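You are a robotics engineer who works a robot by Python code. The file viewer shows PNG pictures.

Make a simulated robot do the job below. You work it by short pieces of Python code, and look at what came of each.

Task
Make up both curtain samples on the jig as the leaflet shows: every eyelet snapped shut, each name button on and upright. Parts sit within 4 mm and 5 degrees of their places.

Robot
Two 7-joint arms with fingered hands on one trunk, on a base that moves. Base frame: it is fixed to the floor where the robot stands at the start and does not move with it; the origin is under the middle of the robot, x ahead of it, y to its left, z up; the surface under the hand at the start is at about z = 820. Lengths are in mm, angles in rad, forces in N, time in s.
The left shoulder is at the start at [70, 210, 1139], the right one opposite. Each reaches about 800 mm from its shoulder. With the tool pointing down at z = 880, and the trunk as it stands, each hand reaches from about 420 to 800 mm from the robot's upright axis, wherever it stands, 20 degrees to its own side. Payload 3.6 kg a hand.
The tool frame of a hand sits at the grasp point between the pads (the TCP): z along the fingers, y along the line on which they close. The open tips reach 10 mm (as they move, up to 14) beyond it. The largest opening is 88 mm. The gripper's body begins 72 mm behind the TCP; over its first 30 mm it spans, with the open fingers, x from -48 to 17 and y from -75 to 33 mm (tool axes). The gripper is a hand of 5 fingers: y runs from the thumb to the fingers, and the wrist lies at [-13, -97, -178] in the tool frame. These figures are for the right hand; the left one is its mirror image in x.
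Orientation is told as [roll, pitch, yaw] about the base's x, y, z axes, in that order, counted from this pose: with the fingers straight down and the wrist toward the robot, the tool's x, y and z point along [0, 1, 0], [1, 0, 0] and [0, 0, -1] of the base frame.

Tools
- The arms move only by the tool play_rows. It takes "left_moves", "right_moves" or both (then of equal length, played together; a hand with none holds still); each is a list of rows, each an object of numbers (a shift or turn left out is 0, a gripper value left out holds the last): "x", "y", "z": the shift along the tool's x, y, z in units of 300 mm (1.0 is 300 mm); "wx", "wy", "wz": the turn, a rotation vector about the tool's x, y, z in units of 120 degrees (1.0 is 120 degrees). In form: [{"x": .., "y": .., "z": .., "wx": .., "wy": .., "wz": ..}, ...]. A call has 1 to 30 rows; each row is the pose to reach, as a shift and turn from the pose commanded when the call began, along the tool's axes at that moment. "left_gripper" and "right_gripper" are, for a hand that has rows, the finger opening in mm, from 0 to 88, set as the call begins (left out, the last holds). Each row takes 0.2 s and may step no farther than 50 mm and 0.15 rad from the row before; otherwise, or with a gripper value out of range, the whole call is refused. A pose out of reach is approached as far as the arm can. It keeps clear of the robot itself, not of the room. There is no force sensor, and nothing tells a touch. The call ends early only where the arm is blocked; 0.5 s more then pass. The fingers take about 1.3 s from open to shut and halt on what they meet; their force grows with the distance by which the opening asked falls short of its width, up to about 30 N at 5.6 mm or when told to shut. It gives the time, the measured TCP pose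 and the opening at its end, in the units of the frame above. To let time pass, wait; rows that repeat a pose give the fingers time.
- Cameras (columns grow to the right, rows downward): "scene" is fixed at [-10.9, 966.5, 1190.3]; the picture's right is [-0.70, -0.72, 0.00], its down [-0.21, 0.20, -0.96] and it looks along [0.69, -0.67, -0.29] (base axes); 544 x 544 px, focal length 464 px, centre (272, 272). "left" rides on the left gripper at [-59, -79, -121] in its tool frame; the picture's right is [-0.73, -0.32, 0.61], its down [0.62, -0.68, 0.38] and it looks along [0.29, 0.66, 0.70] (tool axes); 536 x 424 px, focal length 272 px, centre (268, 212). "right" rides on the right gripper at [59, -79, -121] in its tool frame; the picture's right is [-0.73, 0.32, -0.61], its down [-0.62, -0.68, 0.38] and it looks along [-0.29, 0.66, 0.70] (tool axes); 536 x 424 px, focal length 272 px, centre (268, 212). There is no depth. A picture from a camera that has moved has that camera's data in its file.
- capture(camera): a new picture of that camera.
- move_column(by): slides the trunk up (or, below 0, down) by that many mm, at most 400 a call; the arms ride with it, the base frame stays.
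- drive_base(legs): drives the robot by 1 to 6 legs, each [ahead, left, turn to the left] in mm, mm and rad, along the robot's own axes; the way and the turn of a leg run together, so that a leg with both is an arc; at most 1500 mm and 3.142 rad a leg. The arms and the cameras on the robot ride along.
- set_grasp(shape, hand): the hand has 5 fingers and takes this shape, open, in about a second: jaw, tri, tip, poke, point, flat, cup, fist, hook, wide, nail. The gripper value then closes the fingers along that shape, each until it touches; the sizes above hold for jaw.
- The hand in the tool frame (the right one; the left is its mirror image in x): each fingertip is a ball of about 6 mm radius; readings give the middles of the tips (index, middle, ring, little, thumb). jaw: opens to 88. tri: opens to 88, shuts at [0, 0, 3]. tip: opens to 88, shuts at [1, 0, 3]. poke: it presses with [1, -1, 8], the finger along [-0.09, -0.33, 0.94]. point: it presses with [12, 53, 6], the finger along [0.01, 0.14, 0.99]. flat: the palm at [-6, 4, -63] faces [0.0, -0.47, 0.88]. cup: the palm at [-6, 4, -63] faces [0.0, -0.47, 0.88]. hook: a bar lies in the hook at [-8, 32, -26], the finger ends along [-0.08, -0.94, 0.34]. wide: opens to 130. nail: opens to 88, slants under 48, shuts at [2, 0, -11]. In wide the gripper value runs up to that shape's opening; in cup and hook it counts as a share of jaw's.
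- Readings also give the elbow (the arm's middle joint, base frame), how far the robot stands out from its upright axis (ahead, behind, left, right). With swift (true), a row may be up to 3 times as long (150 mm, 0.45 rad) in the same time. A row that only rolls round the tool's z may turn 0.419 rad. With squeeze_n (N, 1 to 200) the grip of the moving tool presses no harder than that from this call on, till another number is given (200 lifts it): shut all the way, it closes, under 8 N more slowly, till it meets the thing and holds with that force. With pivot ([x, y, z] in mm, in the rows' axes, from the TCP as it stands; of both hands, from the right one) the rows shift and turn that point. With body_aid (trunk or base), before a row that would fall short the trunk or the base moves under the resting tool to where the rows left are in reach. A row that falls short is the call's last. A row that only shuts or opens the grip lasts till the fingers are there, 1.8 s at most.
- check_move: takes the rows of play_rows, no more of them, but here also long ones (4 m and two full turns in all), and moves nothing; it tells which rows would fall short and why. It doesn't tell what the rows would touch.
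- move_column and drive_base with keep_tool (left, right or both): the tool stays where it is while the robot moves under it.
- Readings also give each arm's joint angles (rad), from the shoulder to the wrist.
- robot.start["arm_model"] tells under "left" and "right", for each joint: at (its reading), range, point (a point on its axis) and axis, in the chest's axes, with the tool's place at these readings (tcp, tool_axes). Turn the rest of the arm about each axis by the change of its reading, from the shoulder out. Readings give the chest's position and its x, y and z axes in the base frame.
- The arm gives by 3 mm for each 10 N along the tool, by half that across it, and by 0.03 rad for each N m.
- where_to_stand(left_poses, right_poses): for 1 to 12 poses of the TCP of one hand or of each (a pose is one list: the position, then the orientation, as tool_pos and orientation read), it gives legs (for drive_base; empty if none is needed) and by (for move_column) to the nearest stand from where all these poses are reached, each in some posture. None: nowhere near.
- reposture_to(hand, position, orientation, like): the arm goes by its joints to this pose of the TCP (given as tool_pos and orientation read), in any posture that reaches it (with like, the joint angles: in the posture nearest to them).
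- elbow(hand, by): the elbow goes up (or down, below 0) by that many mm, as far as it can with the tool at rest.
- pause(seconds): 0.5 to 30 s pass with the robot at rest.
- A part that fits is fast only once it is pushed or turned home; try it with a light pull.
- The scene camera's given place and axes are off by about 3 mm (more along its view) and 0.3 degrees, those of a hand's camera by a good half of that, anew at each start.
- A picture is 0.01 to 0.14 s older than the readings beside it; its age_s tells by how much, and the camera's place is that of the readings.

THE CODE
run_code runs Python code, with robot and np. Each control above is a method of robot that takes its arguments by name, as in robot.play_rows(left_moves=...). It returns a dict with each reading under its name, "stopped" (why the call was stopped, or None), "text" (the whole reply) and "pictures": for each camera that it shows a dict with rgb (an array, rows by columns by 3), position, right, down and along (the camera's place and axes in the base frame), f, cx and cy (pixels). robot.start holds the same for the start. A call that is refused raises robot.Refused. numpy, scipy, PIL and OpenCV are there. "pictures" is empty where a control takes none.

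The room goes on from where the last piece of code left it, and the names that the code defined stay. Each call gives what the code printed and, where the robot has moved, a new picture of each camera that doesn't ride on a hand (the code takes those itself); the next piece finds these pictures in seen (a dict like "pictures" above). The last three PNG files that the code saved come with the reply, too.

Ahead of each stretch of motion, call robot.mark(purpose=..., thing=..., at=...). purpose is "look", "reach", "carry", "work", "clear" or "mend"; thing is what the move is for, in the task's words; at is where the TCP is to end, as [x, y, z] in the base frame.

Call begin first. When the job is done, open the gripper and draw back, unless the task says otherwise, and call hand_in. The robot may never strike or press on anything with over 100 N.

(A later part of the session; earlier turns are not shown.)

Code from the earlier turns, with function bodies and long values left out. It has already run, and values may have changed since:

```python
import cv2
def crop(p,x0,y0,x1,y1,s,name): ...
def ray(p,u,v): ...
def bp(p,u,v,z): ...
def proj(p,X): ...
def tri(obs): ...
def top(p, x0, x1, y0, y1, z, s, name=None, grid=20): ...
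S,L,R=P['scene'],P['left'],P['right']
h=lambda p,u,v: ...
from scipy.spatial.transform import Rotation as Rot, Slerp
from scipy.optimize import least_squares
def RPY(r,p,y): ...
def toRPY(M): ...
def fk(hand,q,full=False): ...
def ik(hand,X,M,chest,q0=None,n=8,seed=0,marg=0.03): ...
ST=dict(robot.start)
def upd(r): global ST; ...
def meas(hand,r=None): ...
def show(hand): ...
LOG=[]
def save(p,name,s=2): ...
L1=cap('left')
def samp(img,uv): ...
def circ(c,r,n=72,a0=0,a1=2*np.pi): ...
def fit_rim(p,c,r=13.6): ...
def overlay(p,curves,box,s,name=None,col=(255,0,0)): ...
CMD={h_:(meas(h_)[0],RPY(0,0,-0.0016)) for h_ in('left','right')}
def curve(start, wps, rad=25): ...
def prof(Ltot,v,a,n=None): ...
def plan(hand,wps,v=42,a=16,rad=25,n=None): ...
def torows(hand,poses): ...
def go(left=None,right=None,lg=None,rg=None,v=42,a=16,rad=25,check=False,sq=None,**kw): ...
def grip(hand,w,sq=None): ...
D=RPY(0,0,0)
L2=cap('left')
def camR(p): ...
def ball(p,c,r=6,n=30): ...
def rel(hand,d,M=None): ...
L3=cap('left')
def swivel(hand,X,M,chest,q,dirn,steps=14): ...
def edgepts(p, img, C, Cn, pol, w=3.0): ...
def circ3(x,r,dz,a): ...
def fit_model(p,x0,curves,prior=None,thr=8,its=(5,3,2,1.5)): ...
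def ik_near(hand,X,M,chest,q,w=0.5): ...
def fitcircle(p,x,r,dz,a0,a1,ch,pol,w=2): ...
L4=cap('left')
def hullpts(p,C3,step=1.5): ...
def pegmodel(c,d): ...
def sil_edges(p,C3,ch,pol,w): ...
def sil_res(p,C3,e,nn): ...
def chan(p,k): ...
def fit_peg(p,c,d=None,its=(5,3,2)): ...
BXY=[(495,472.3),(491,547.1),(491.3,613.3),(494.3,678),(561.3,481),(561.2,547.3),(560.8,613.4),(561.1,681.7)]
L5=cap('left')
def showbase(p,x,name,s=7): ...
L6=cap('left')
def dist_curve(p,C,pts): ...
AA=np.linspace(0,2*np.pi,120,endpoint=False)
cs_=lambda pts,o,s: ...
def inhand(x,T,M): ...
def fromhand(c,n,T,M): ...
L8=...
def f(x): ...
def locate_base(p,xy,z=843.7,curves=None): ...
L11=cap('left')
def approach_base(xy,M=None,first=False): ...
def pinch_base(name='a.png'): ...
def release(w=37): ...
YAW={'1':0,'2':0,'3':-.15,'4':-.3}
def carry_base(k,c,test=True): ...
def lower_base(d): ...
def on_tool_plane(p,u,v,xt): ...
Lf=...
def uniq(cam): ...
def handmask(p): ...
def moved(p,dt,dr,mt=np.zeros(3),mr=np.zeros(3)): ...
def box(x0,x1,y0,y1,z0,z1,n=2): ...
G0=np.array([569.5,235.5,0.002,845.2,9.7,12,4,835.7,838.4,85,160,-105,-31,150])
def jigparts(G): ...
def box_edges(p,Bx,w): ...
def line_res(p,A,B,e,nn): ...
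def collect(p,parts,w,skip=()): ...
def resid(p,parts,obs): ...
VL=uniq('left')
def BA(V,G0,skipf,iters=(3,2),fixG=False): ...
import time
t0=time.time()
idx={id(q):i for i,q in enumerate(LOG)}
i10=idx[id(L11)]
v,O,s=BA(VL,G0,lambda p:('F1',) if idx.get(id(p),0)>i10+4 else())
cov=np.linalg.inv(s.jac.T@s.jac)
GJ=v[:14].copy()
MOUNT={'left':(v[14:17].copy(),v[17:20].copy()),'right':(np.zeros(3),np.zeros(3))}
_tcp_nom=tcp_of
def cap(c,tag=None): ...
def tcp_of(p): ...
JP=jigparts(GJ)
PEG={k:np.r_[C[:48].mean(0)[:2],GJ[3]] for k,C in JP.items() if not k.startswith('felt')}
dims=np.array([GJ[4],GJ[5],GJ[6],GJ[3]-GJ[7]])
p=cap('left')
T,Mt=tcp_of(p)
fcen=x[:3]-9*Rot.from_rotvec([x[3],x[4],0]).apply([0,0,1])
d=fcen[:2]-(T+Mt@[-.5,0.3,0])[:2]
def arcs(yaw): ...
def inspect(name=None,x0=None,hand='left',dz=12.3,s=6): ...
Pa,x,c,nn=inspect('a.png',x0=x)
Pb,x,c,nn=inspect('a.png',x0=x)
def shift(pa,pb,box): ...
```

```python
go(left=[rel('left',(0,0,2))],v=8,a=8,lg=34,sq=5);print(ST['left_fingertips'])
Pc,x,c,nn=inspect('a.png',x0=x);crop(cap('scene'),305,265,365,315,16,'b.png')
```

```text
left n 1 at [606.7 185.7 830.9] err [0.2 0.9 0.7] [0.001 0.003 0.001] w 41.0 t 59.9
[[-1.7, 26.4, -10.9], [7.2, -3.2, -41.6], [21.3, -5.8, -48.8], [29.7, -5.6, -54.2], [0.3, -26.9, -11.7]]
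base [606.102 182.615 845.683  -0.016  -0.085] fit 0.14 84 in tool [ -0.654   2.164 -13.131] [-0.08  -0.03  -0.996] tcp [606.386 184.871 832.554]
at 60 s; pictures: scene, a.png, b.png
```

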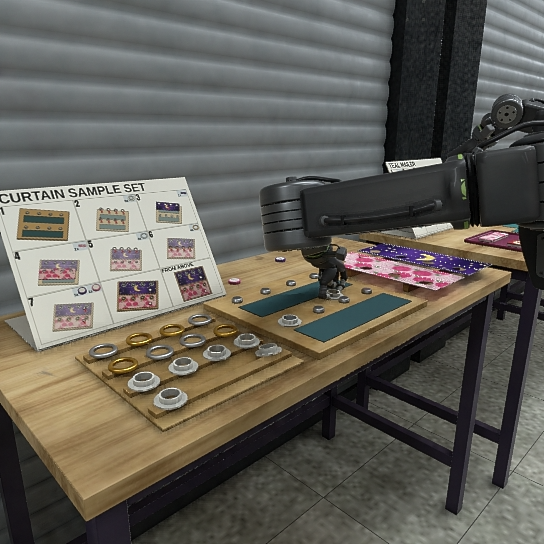

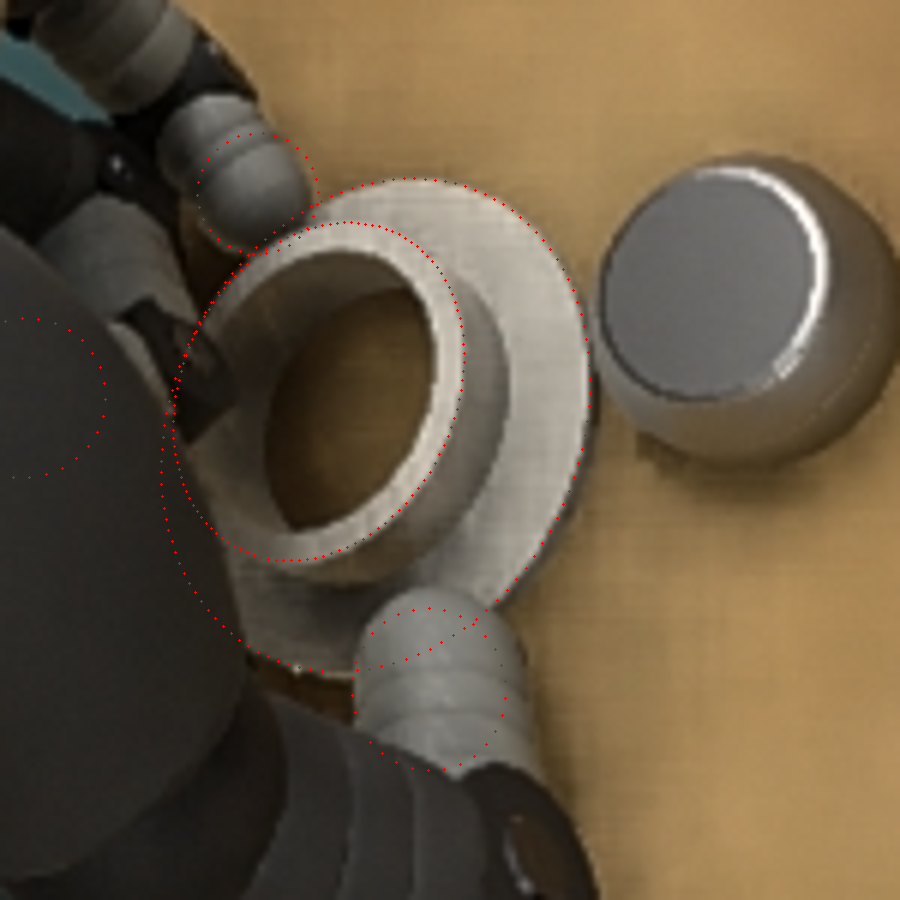

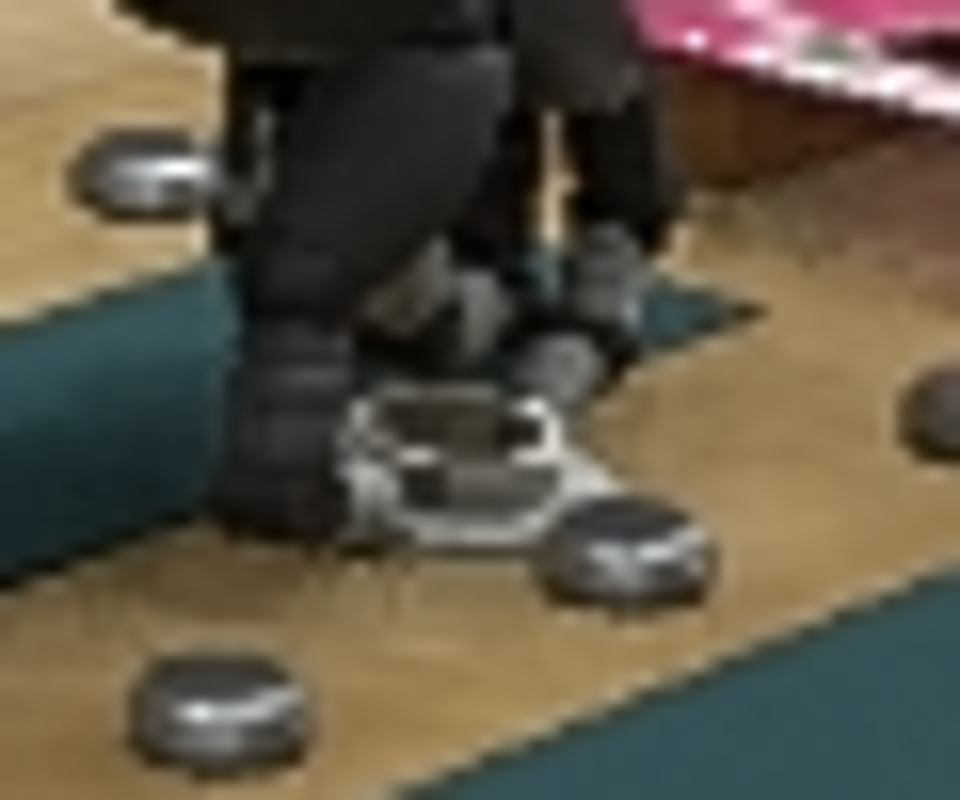

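```python
go(left=[rel('left',(0,0,6))],v=5,a=5);print(ST['left_fingertips'])
Pd,x,c,nn=inspect('a.png',x0=x+[0,0,5,0,0])
upd(robot.pause(seconds=4));print(ST['left_grip_width'],ST['left_fingertips'])
Pe,x,c,nn=inspect('b.png',x0=x)
for pa,pb in((Pc,Pd),(Pd,Pe)):print('index',shift(pa,pb,(240,206,258,226)),'thumb',shift(pa,pb,(273,298,295,315)),'base',shift(pa,pb,(275,235,298,275)))
```

```text
left n 2 at [606.1 186.4 835.8] err [-0.4  1.6 -0.4] [0.001 0.003 0.001] w 40.8 t 60.8
[[-1.7, 26.4, -10.9], [5.5, -2.6, -47.6], [21.2, -5.1, -53.8], [31.1, -5.4, -58.0], [0.4, -26.0, -11.6]]
base [606.232 182.274 850.081   0.003  -0.063] fit 0.2 93 in tool [ -0.765   3.227 -12.271] [-0.063 -0.008 -0.998] tcp [606.434 185.585 837.81 ]
40.0 [[-1.4, 25.1, -11.1], [5.5, -2.6, -47.6], [20.5, -4.5, -54.7], [31.1, -5.4, -58.0], [-0.8, -26.8, -10.9]]
base [606.395 183.062 849.219  -0.016  -0.056] fit 0.18 99 in tool [ -0.71    2.546 -11.398] [-0.054 -0.025 -0.998] tcp [606.656 185.691 837.82 ]
index (array([ 0.293, -0.224]), 0.98) thumb (array([-0.566, -1.618]), 0.975) base (array([ 0.091, -1.553]), 0.974)
index (array([0.27 , 1.305]), 0.982) thumb (array([1.918, 0.603]), 0.978) base (array([1.406, 2.02 ]), 0.982)
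at 65 s; pictures: scene, a.png, b.png
```

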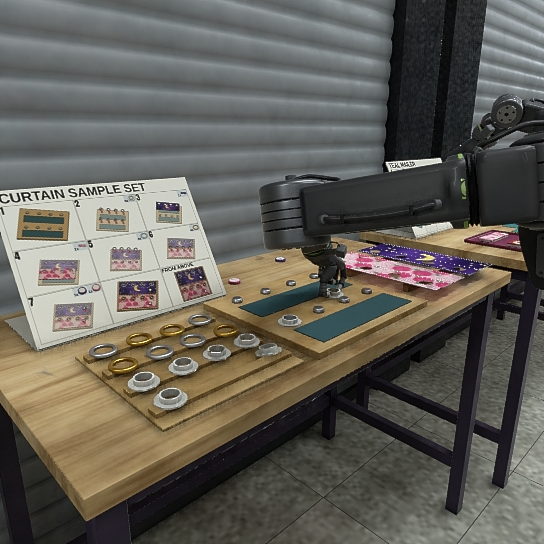

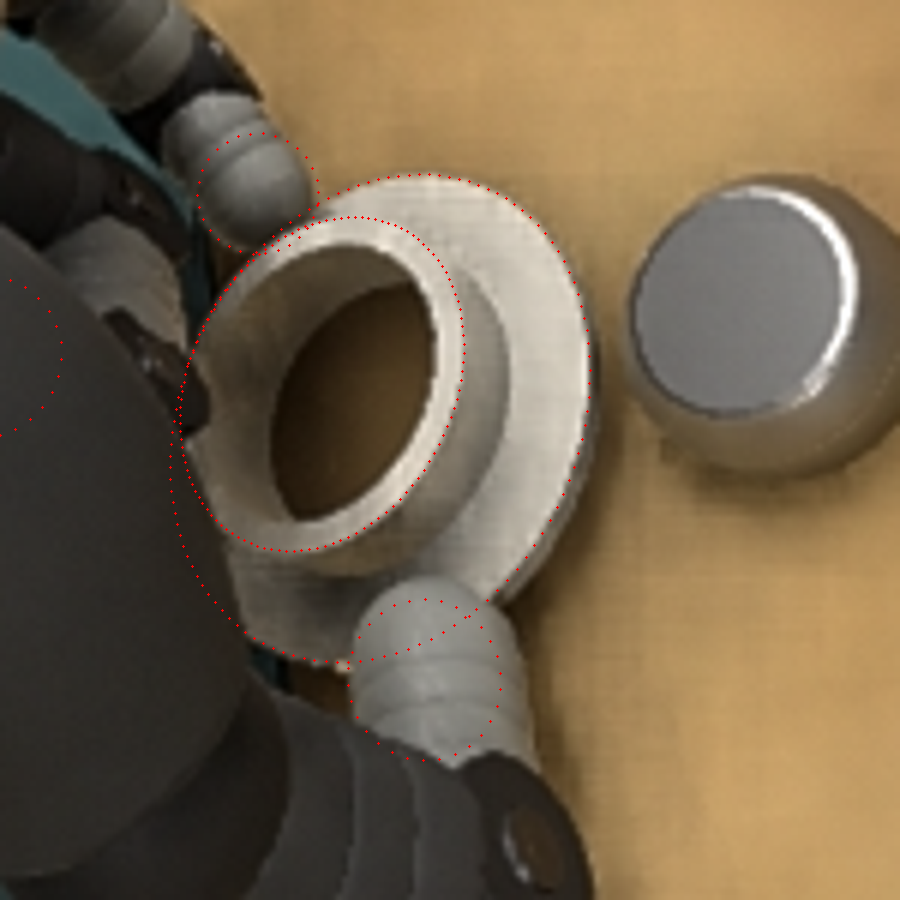

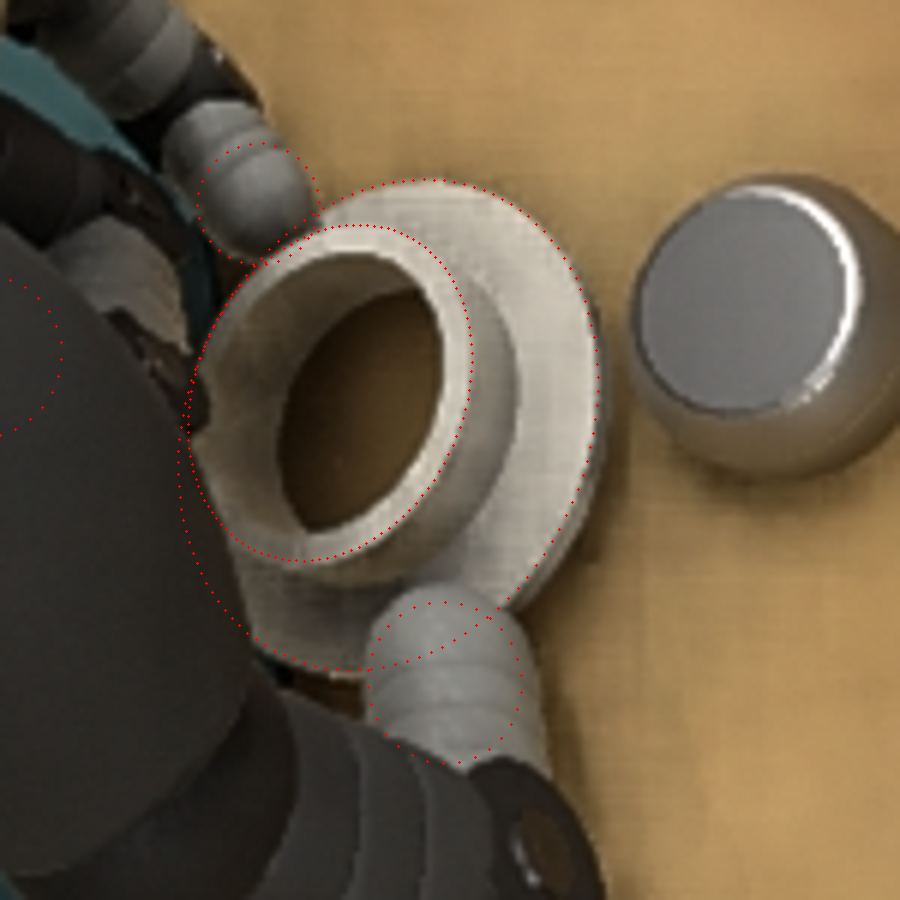

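```python
def arcs2(yaw,ch):
    o=np.degrees(yaw);pol=1 if ch in('rb','rmb') else -1
    return [(12.7,0,-150+o,150+o,'white',1),(23.3,-8.1,-135+o,-35+o,ch,pol),(15.55,0,60+o,120+o,ch,pol)]
def fit_in(p,x0,cur):
    T,M=tcp_of(p);x,e,n=fit_model(p,x0,cur,its=(3,2,1.5));c,nn=inhand(x,T,M);return c,nn,round(e,2),n
full=lambda o:[(12.7,0,-180,176,'white',1),(15.55,0,-130+o,-80+o,'white',-1),(23.3,-8.1,-75+o,-30+o,'white',-1),(23.3,-10.8,-135+o,-90+o,'white',-1),(12.7,-10.8,-10+o,90+o,'white',1)]
for nm,q in(('Pa',Pa),('Pb',Pb),('Pc',Pc),('Pd',Pd),('Pe',Pe)):
    T,M=tcp_of(q);x0=fromhand(np.array([-1,2,-13.]),np.array([-.07,-.02,-1]),T,M)
    print(nm,fit_in(q,x0,arcs2(-1.4,'white')));print('  ',fit_in(q,x0,arcs2(-1.4,'rb')));print('  ',fit_in(q,x0,full(-80)))
crop(Pa,235,210,325,315,11,'a.png');crop(Pe,235,210,325,315,11,'b.png')
```

```text
Pa (array([ -0.965,   1.224, -12.718]), array([-0.077, -0.032, -0.997]), np.float64(0.14), 90)
   (array([ -1.731,  -0.049, -14.423]), array([-0.077, -0.016, -0.997]), np.float64(0.1), 81)
   (array([ -1.491,   0.148, -14.097]), array([-0.08 , -0.026, -0.996]), np.float64(0.13), 114)
Pb (array([ -0.824,   1.151, -13.163]), array([-0.076, -0.029, -0.997]), np.float64(0.19), 95)
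   (array([ -1.418,   0.239, -14.41 ]), array([-0.079, -0.017, -0.997]), np.float64(0.13), 84)
   (array([ -1.415,   0.124, -14.519]), array([-0.076, -0.018, -0.997]), np.float64(0.15), 113)
Pc (array([ -0.664,   2.139, -13.153]), array([-0.08 , -0.03 , -0.996]), np.float64(0.14), 84)
   (array([ -1.177,   1.296, -14.166]), array([-0.075, -0.024, -0.997]), np.float64(0.12), 81)
   (array([ -1.252,   1.068, -14.536]), array([-0.079, -0.024, -0.997]), np.float64(0.14), 113)
Pd (array([ -0.974,   2.862, -12.837]), array([-0.071, -0.004, -0.997]), np.float64(0.17), 90)
   (array([ -1.448,   2.136, -13.726]), array([-0.065,  0.001, -0.998]), np.float64(0.1), 87)
   (array([ -1.217,   2.343, -13.459]), array([-0.066, -0.005, -0.998]), np.float64(0.13), 124)
Pe (array([ -0.76 ,   2.447, -11.537]), array([-0.056, -0.024, -0.998]), np.float64(0.19), 98)
   (array([ -1.56 ,   1.092, -13.301]), array([-0.053, -0.011, -0.999]), np.float64(0.11), 90)
   (array([ -1.245,   1.334, -12.886]), array([-0.054, -0.021, -0.998]), np.float64(0.17), 136)
at 65 s; pictures: a.png, b.png
```

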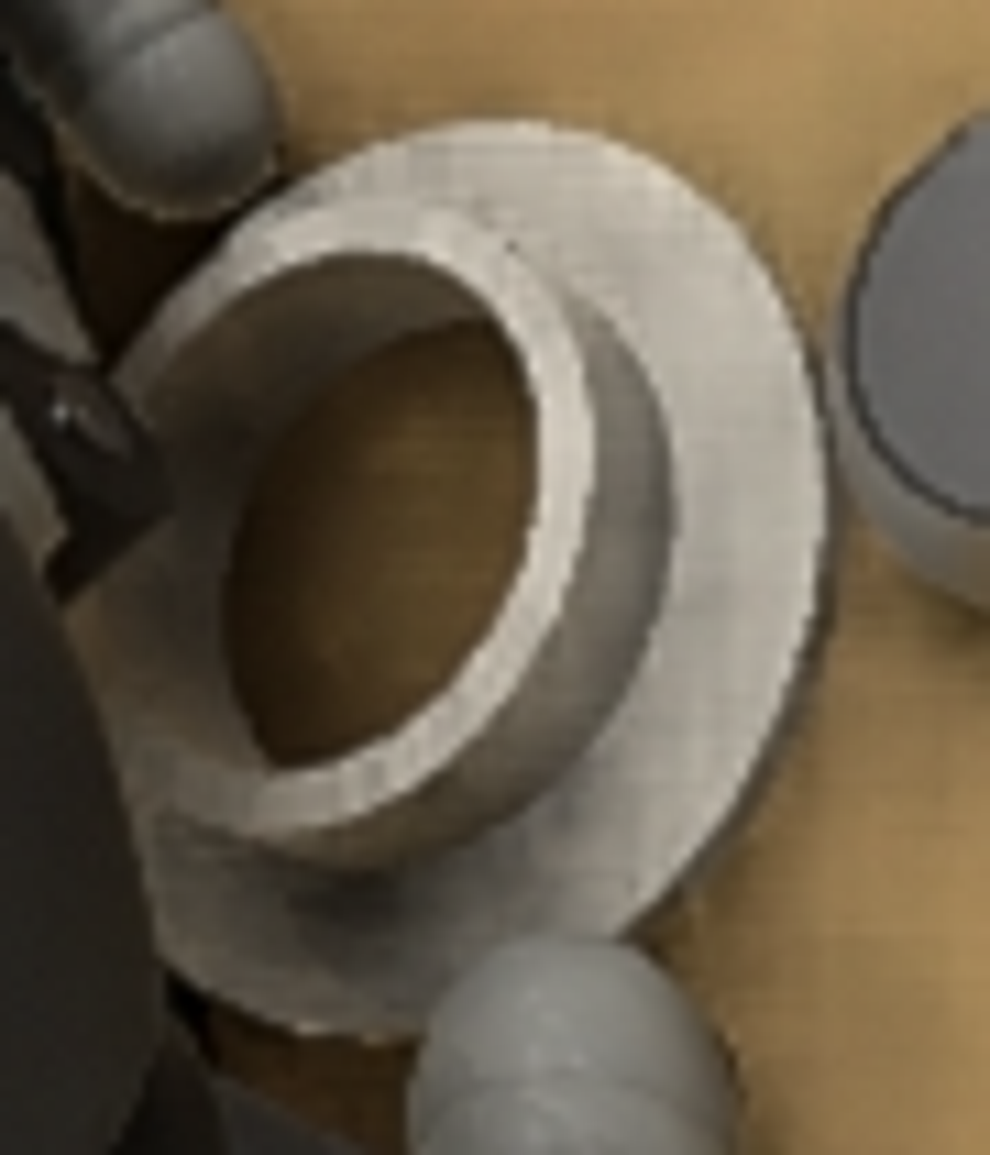

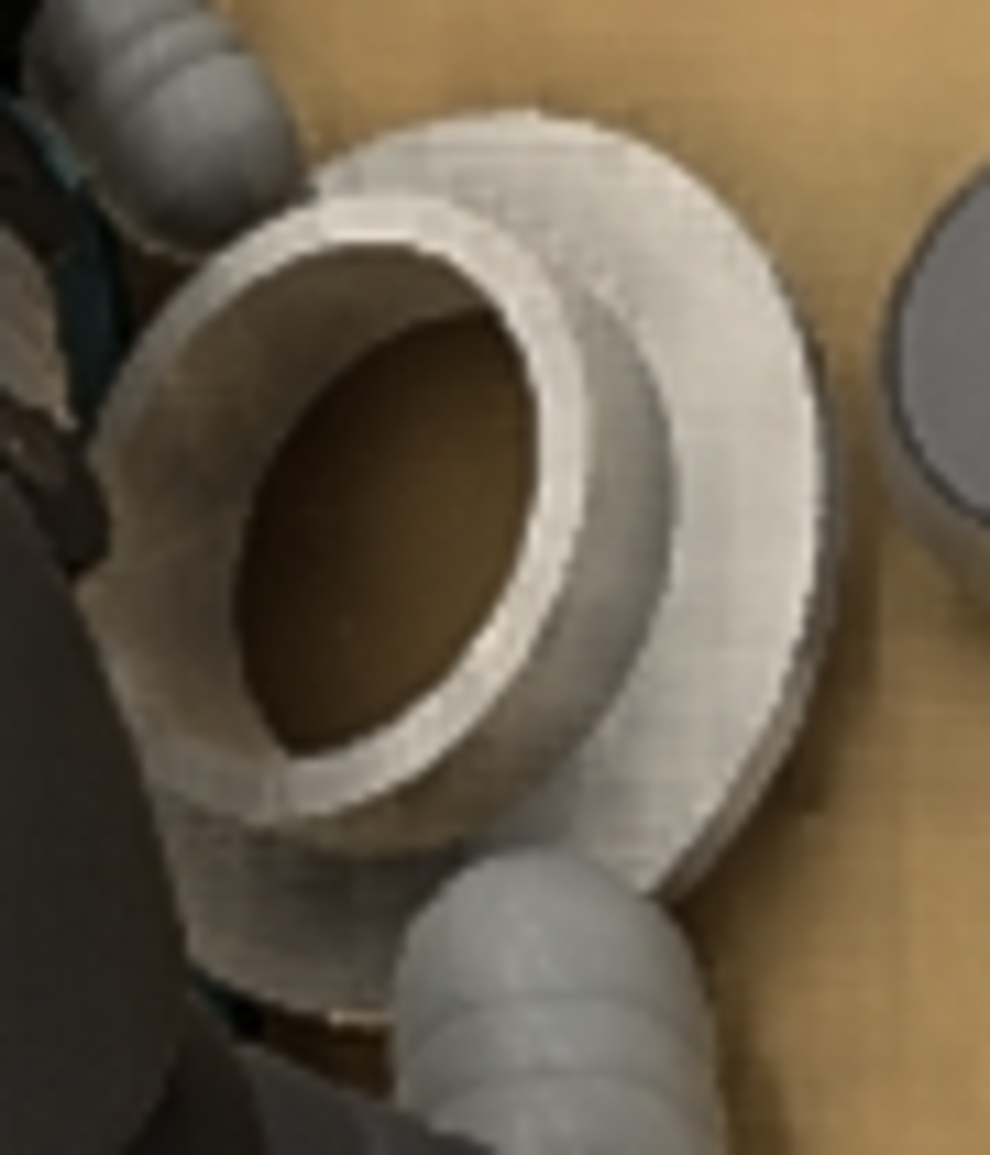

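```python
def inspect(name=None,x0=None,hand='left',dz=13.5,s=6):
    p=cap(hand);T,M=tcp_of(p);yaw=toRPY(M)[2];o=np.degrees(yaw)
    cur=arcs2(yaw,'rb')+[(15.55,0,-130+o,-80+o,'white',-1)]
    x,e,n=fit_model(p,np.r_[T+M@[-1,1,-dz],0,0] if x0 is None else x0,cur,its=(5,4,3,2,1.5));c,nn=inhand(x,T,M)
    print('base',x,'fit',round(e,2),n,'in tool',c,nn,'tcp',T)
    if name:overlay(p,[circ3(x,15.5,0,AA[::2]),circ3(x,23.3,-8.1,AA[::2])],(210,190,360,340),s,name)
    return p,x,c,nn
def peg_offset(p,x,k,name='a.png'):
    cc,r_,e,n_=fit_peg(p,PEG[k]);print(k,cc-PEG[k],round(r_,2),len(e))
    bore=x[:3]-10.8*Rot.from_rotvec([x[3],x[4],0]).apply([0,0,1]);d=cc[:2]-bore[:2];print('offset',d,'nominal',PEG[k][:2]-bore[:2])
    if name:overlay(p,[pegmodel(cc,dims),circ3(x,15.5,0,AA[::2]),circ3(x,23.3,-8.1,AA[::2])],(210,190,360,340),5,name)
    return d
M=CMD['left'][1];c=np.array([-1.4+.6,1.3,-13.1]);Xt=np.r_[PEG['F3'][:2]-(M@c)[:2],862]
robot.mark(purpose='carry',thing='white eyelet base',at=[Xt[0],Xt[1],833])
go(left=[rel('left',(0,0,22)),(Xt,M)],v=20,a=10,rad=12)
p,x,c,nn=inspect();d=peg_offset(p,x,'F3')
```

```text
left n 5 at [571.2 193.4 862.6] err [ 0.5 -0.8  0.6] [0.002 0.002 0.001] w 40.0 t 66.2
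base [566.64  198.131 883.94    0.02   -0.11 ] fit 0.34 82 in tool [ -4.051  -3.81  -20.694] [-0.112  0.001 -0.994] tcp [571.266 195.064 863.244]
F3 [-0.92   0.259  0.   ] 0.14 39
offset [ 1.341 -5.282] nominal [ 2.26  -5.541]
at 66 s; pictures: scene, a.png
```

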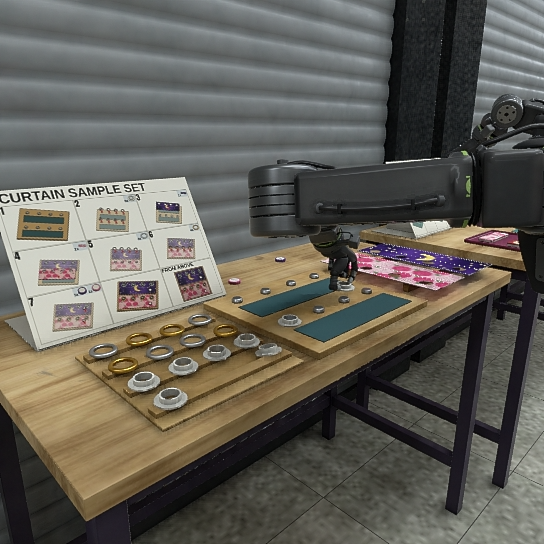

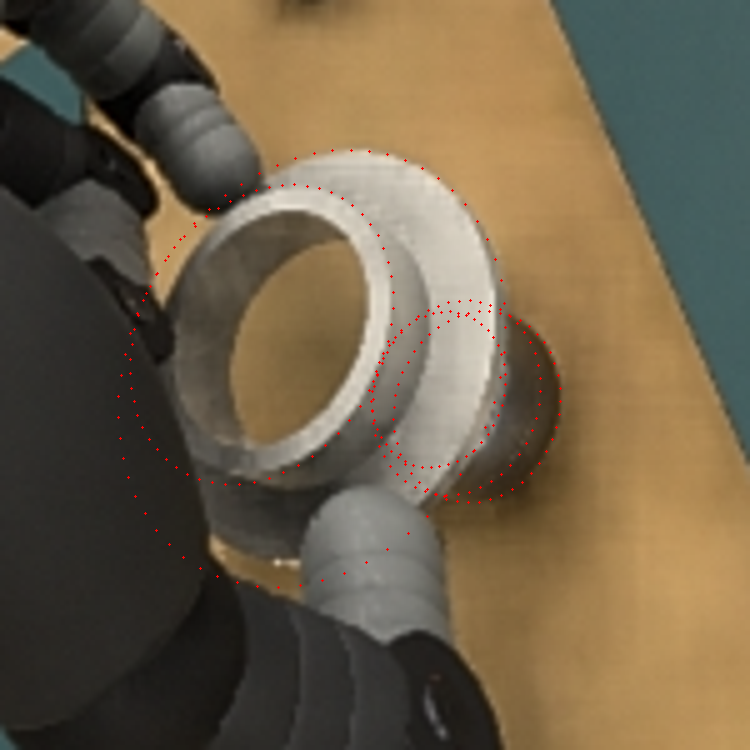

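```python
def fit_held(p,c0=(-1,1,-13.3),n0=(0,0,-1),sz=.8):
    T,M=tcp_of(p);yaw=toRPY(M)[2];o=np.degrees(yaw)
    cur=[(12.7,0,-180+o,30+o,'white',1),(12.7,0,30+o,150+o,'white',1),(23.3,-8.1,-130+o,-35+o,'rb',1),(15.55,0,-130+o,-80+o,'white',-1),(15.55,0,50+o,110+o,'rb',1)]
    def score(x):
        s_=0
        for r,dz,a0,a1,ch,pol in (cur[0],cur[2],cur[3]):
            a=np.radians(np.arange(a0,a1,6));g=chan(p,ch);s_+=pol*(samp(g,proj(p,circ3(x,r+.7,dz,a)))-samp(g,proj(p,circ3(x,r-.7,dz,a)))).mean()
        return s_
    X0=[fromhand(np.array(c0)+[i,j,0],np.array(n0,float),T,M) for i in np.arange(-3,3.1,.75) for j in np.arange(-4,4.1,.75)]
    x0=max(X0,key=score)
    x,e,n=fit_model(p,x0,cur,prior=(x0,np.array([9,9,sz,.1,.1])),its=(2.5,2,1.3));c,nn=inhand(x,T,M)
    print('base',x,'fit',round(e,2),n,'score',round(score(x)),'in tool',c,nn)
    return x,c,nn,score(x)
def inspect(name=None,s=6,**kw):
    p=cap('left');x,c,nn,sc=fit_held(p,**kw);p['score']=sc
    if name:overlay(p,[circ3(x,15.5,0,AA[::2]),circ3(x,23.3,-8.1,AA[::2])],(210,190,360,340),s,name)
    return p,x,c,nn
for q in(Pa,Pe):fit_held(q)
x,c,nn,_=fit_held(p);d=peg_offset(p,x,'F3')
```

```text
base [606.492 184.725 845.994  -0.012  -0.073] fit 0.13 107 score 211 in tool [ -1.504   0.202 -14.01 ] [-0.071 -0.025 -0.997]
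base [605.407 184.387 851.089  -0.008  -0.049] fit 0.14 110 score 208 in tool [ -1.465   1.074 -13.267] [-0.048 -0.017 -0.999]
base [570.679 192.943 875.397  -0.011  -0.038] fit 0.17 94 score 177 in tool [ -0.936   1.986 -12.154] [-0.035 -0.018 -0.999]
F3 [-0.92   0.259  0.   ] 0.14 39
offset [-1.92   0.245] nominal [-1.001 -0.015]
at 66 s; pictures: a.png
```

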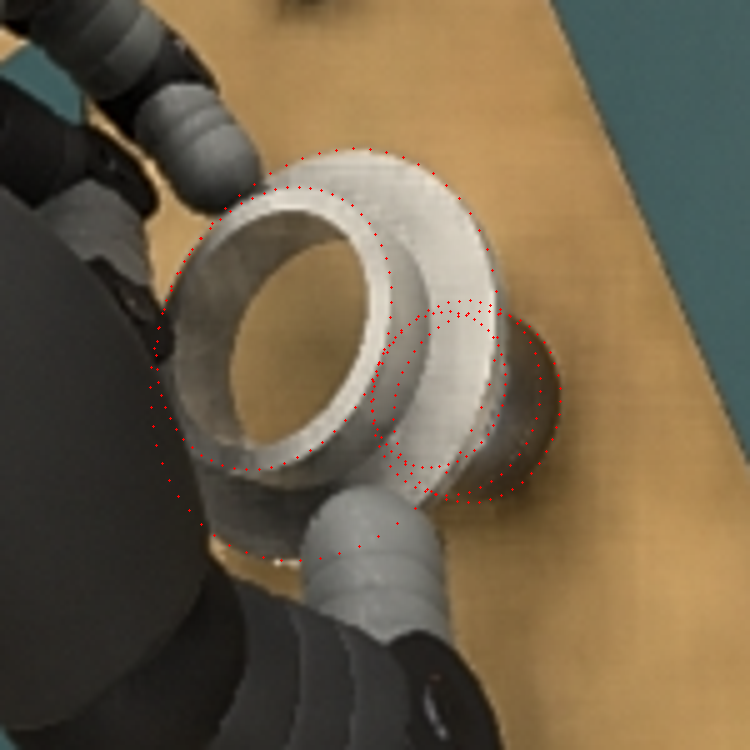

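```python
go(left=[rel('left',(-1.2,-.3,-14)),rel('left',(-1.2,-.3,832.6-862))],v=12,a=7);print(ST['left_fingertips'])
p,x,c,nn=inspect('a.png')
```

```text
left n 4 at [569.7 195.9 831.5] err [ 0.2  2.  -1.1] [0.001 0.003 0.001] w 40.1 t 67.6
[[-0.6, 25.6, -10.7], [5.5, -2.6, -47.6], [20.5, -4.5, -54.7], [31.1, -5.4, -58.0], [0.3, -25.9, -11.0]]
base [567.81  192.273 846.706   0.013  -0.051] fit 0.1 122 score 234 in tool [ -1.644   1.453 -13.497] [-0.053  0.002 -0.999]
at 68 s; pictures: scene, a.png
```

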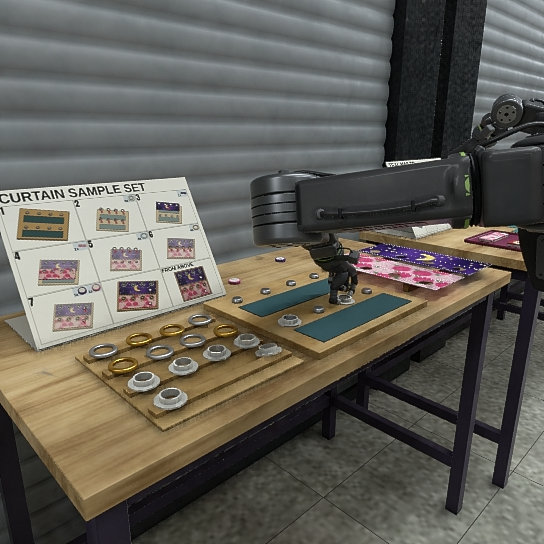

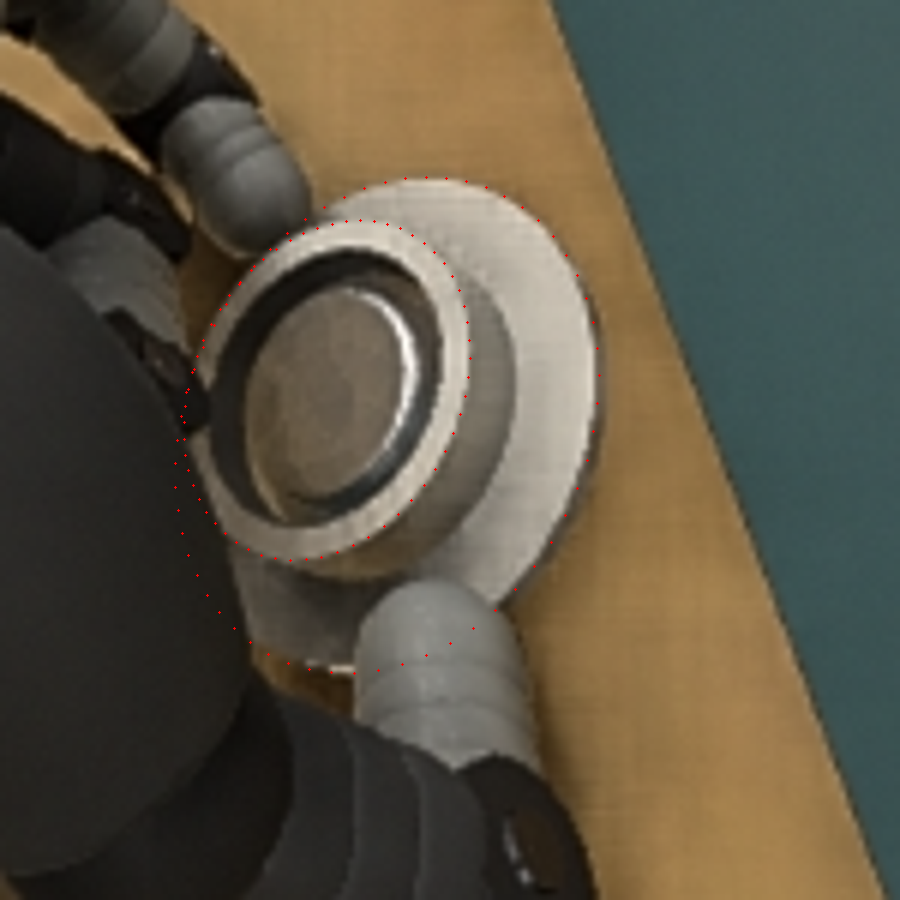

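```python
ZG=830.0
def approach_base(xy,M=None,z=ZG,zr=843.3):
    M=D if M is None else M
    robot.mark(purpose='reach',thing='white eyelet base',at=[xy[0],xy[1],z])
    tg=np.r_[np.array(xy)-(M@[-.8,.6,0])[:2],866]
    go(left=[((*CMD['left'][0][:2],868),CMD['left'][1]),(tg,M)],v=44,a=16)
    p=cap('left');T,Mt=tcp_of(p)
    x,e=locate_base(p,xy,zr);d=x[:2]-(T+Mt@[-.8,.6,0])[:2];print('seen',x[:3],round(e,2),'corr',d,'T',T)
    assert e<.3 and np.abs(d).max()<5
    go(left=[rel('left',(d[0],d[1],-20)),rel('left',(d[0],d[1],z-866))],v=14,a=8)
    p,x,c,nn=inspect();return c
def pinch_base(name='a.png',sq=4):
    grip('left',34,sq=sq);p,x,c,nn=inspect(name);return c,nn
release(47)
c=approach_base(BXY[3])
if abs(c[1]-.7)<1.6 and abs(c[0]+.8)<1.4 and -15<c[2]<-12.8: c,nn=pinch_base()
```

```text
left w 47.2 [[-1.0, 29.8, -10.1], [6.8, -3.2, -40.3], [20.2, -6.2, -47.0], [29.9, -6.7, -52.2], [0.3, -30.4, -10.8]] [569.8, 195.7, 831.7] t 69.1
left n 15 at [492.3 679.8 866.5] err [-1.4  1.   0.5] [ 0.    -0.001  0.001] w 47.2 t 73.5
seen [494.907 679.049 843.309] 0.32 corr [0.146 1.108] T [494.162 678.742 868.008]
Traceback (most recent call last):
  File "code46", line 15, in <module>
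    c=approach_base(BXY[3])
  File "code46", line 9, in approach_base
    assert e<.3 and np.abs(d).max()<5
           ^^^^^^^^^^^^^^^^^^^^^^^^^^
AssertionError
at 74 s; pictures: scene
```

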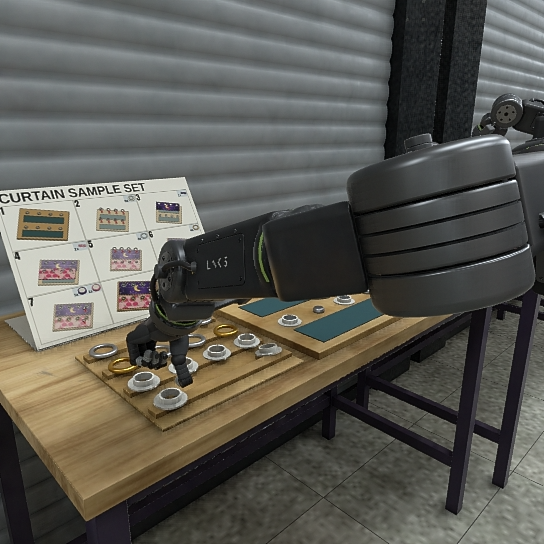

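```python
WANT=np.array([-.8,.6,-13.7])
def descend_base(n0=(0,0,-1),zr=843.6):
    M=CMD['left'][1];dz=CMD['left'][0][2]-zr
    p,x,c,nn=inspect('b.png',c0=(-.8,.6,dz),n0=n0,sz=.5,s=4)
    d=M@(c-WANT);print('move',d);assert p['score']>120 and np.abs(d[:2]).max()<5 and abs(d[2]+dz+13.7)<2
    go(left=[rel('left',(d[0],d[1],-20)),rel('left',d)],v=14,a=8)
    p,x,c,nn=inspect();return c
def approach_base(xy,M=None):
    M=D if M is None else M
    robot.mark(purpose='reach',thing='white eyelet base',at=[xy[0],xy[1],ZG])
    tg=np.r_[np.array(xy)-(M@[-.8,.6,0])[:2],866]
    go(left=[((*CMD['left'][0][:2],868),CMD['left'][1]),(tg,M)],v=44,a=16)
    return descend_base()
okpre=lambda c:abs(c[1]-.7)<1.6 and abs(c[0]+.8)<1.4 and -15<c[2]<-12.8
c=descend_base()
if okpre(c): c,nn=pinch_base()
```

```text
base [493.044 677.948 846.392   0.012   0.001] fit 0.11 124 score 212 in tool [-0.872 -1.116 21.613] [-0.009  0.001 -1.   ]
move [ -1.716  -0.072 -35.313]
left n 4 at [492.2 678.1 831.1] err [ 0.2 -0.6  0.4] [ 0.    -0.001  0.001] w 47.2 t 74.8
base [493.28  677.141 844.249   0.008   0.005] fit 0.11 98 score 145 in tool [ -0.433   1.024 -13.492] [-0.006  0.006 -1.   ]
left w 40.2 [[-1.0, 26.9, -10.9], [6.0, -3.1, -45.0], [20.7, -6.3, -50.9], [31.2, -5.8, -56.5], [0.7, -25.7, -11.9]] [491.9, 678.0, 831.0] t 76.1
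base [493.519 677.06  844.488   0.011   0.028] fit 0.13 96 score 133 in tool [ -0.432   1.571 -13.75 ] [-0.01  0.03 -1.  ]
at 76 s; pictures: scene, b.png, a.png
```

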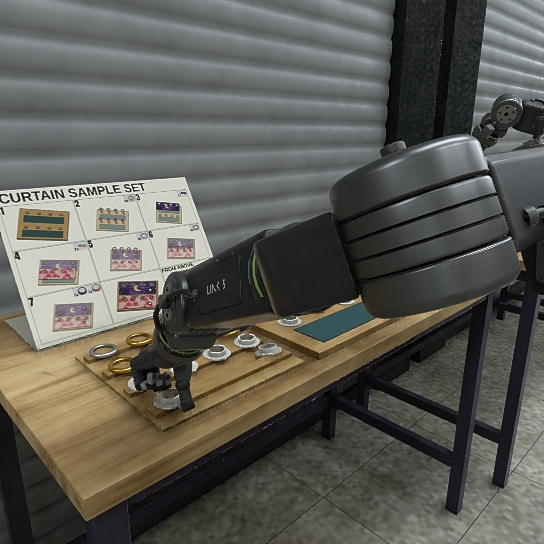

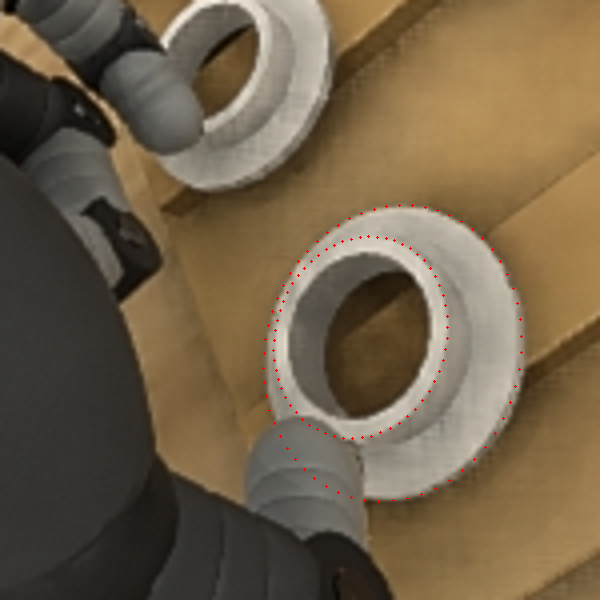

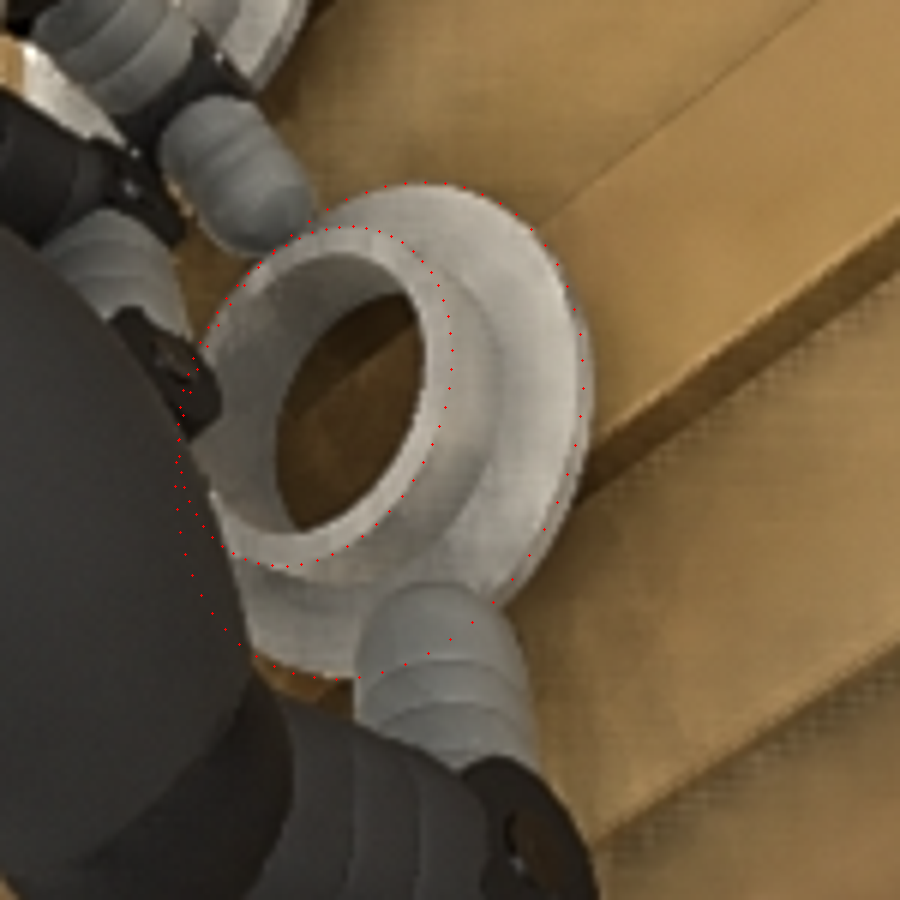

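```python
def held_ok(p,c,nn): return ST['left_grip_width']>38 and p['score']>100 and abs(c[2]+13.3)<2 and nn[2]<-.99
def carry_base(k,c,test=True,yaw=None):
    M=RPY(0,0,YAW[k[1]] if yaw is None else yaw);Xt=np.r_[PEG[k][:2]-(M@c)[:2],866]
    robot.mark(purpose='carry',thing='white eyelet base',at=[Xt[0],Xt[1],832.5])
    if test:
        go(left=[rel('left',(0,0,10))],v=7,a=7);p,x,c,nn=inspect()
        assert held_ok(p,c,nn),'hold'
    go(left=[((*CMD['left'][0][:2],864),CMD['left'][1]),(Xt,M)],v=40,a=12)
    p,x,c2,nn=inspect(c0=c,sz=.4)
    assert held_ok(p,c2,nn),'hold'
    return p,peg_offset(p,x,k)
def lower_base(d):
    go(left=[rel('left',(d[0],d[1],-16)),rel('left',(d[0],d[1],832.6-CMD['left'][0][2]))],v=13,a=7)
    p,x,c,nn=inspect('b.png',s=5);return held_ok(p,c,nn)
p,d=carry_base('F2',c)
```

```text
left n 3 at [491.8 679.2 838.7] err [-0.2  0.5 -2. ] [ 0.    -0.001  0.001] w 40.2 t 77.1
base [494.115 677.851 854.991   0.02    0.028] fit 0.18 83 score 118 in tool [ -0.333   1.945 -13.272] [-0.019  0.029 -0.999]
left n 14 at [567.5 277.8 866.3] err [-0.8 -0.5  0.3] [ 0.    -0.001  0.001] w 33.5 t 81.2
base [570.738 277.866 879.453   0.005  -0.002] fit 0.11 14 score 4 in tool [ -0.855   1.169 -13.277] [-0.001 -0.    -1.   ]
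Traceback (most recent call last):
  File "code48", line 15, in <module>
    p,d=carry_base('F2',c)
        ~~~~~~~~~~^^^^^^^^
  File "code48", line 10, in carry_base
    assert held_ok(p,c2,nn),'hold'
           ~~~~~~~^^^^^^^^^
AssertionError: hold
at 81 s; pictures: scene
```

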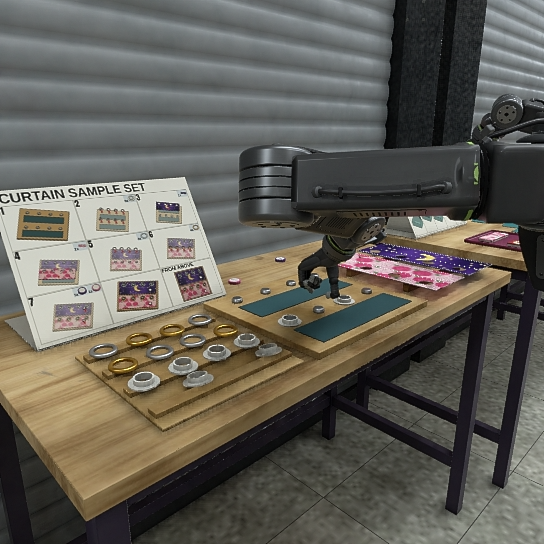

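```python
def fixcam(p): return p if 'TM' in p and '_fixed' in p else dict(moved(p,np.zeros(3),np.zeros(3),*MOUNT['left']),TM=_tcp_nom(p),_fixed=1)
Lc,L1c,L2c,L3c,L4c,L5c,L6c,L8c=[fixcam(q) for q in(L,L1,L2,L3,L4,L5,L6,L8)]
crop(L5,430,165,520,250,12,'a.png');crop(L2,330,255,400,330,12,'b.png');crop(L3,300,215,400,330,9,'c.png')
```

```text
at 81 s; pictures: a.png, b.png, c.png
```

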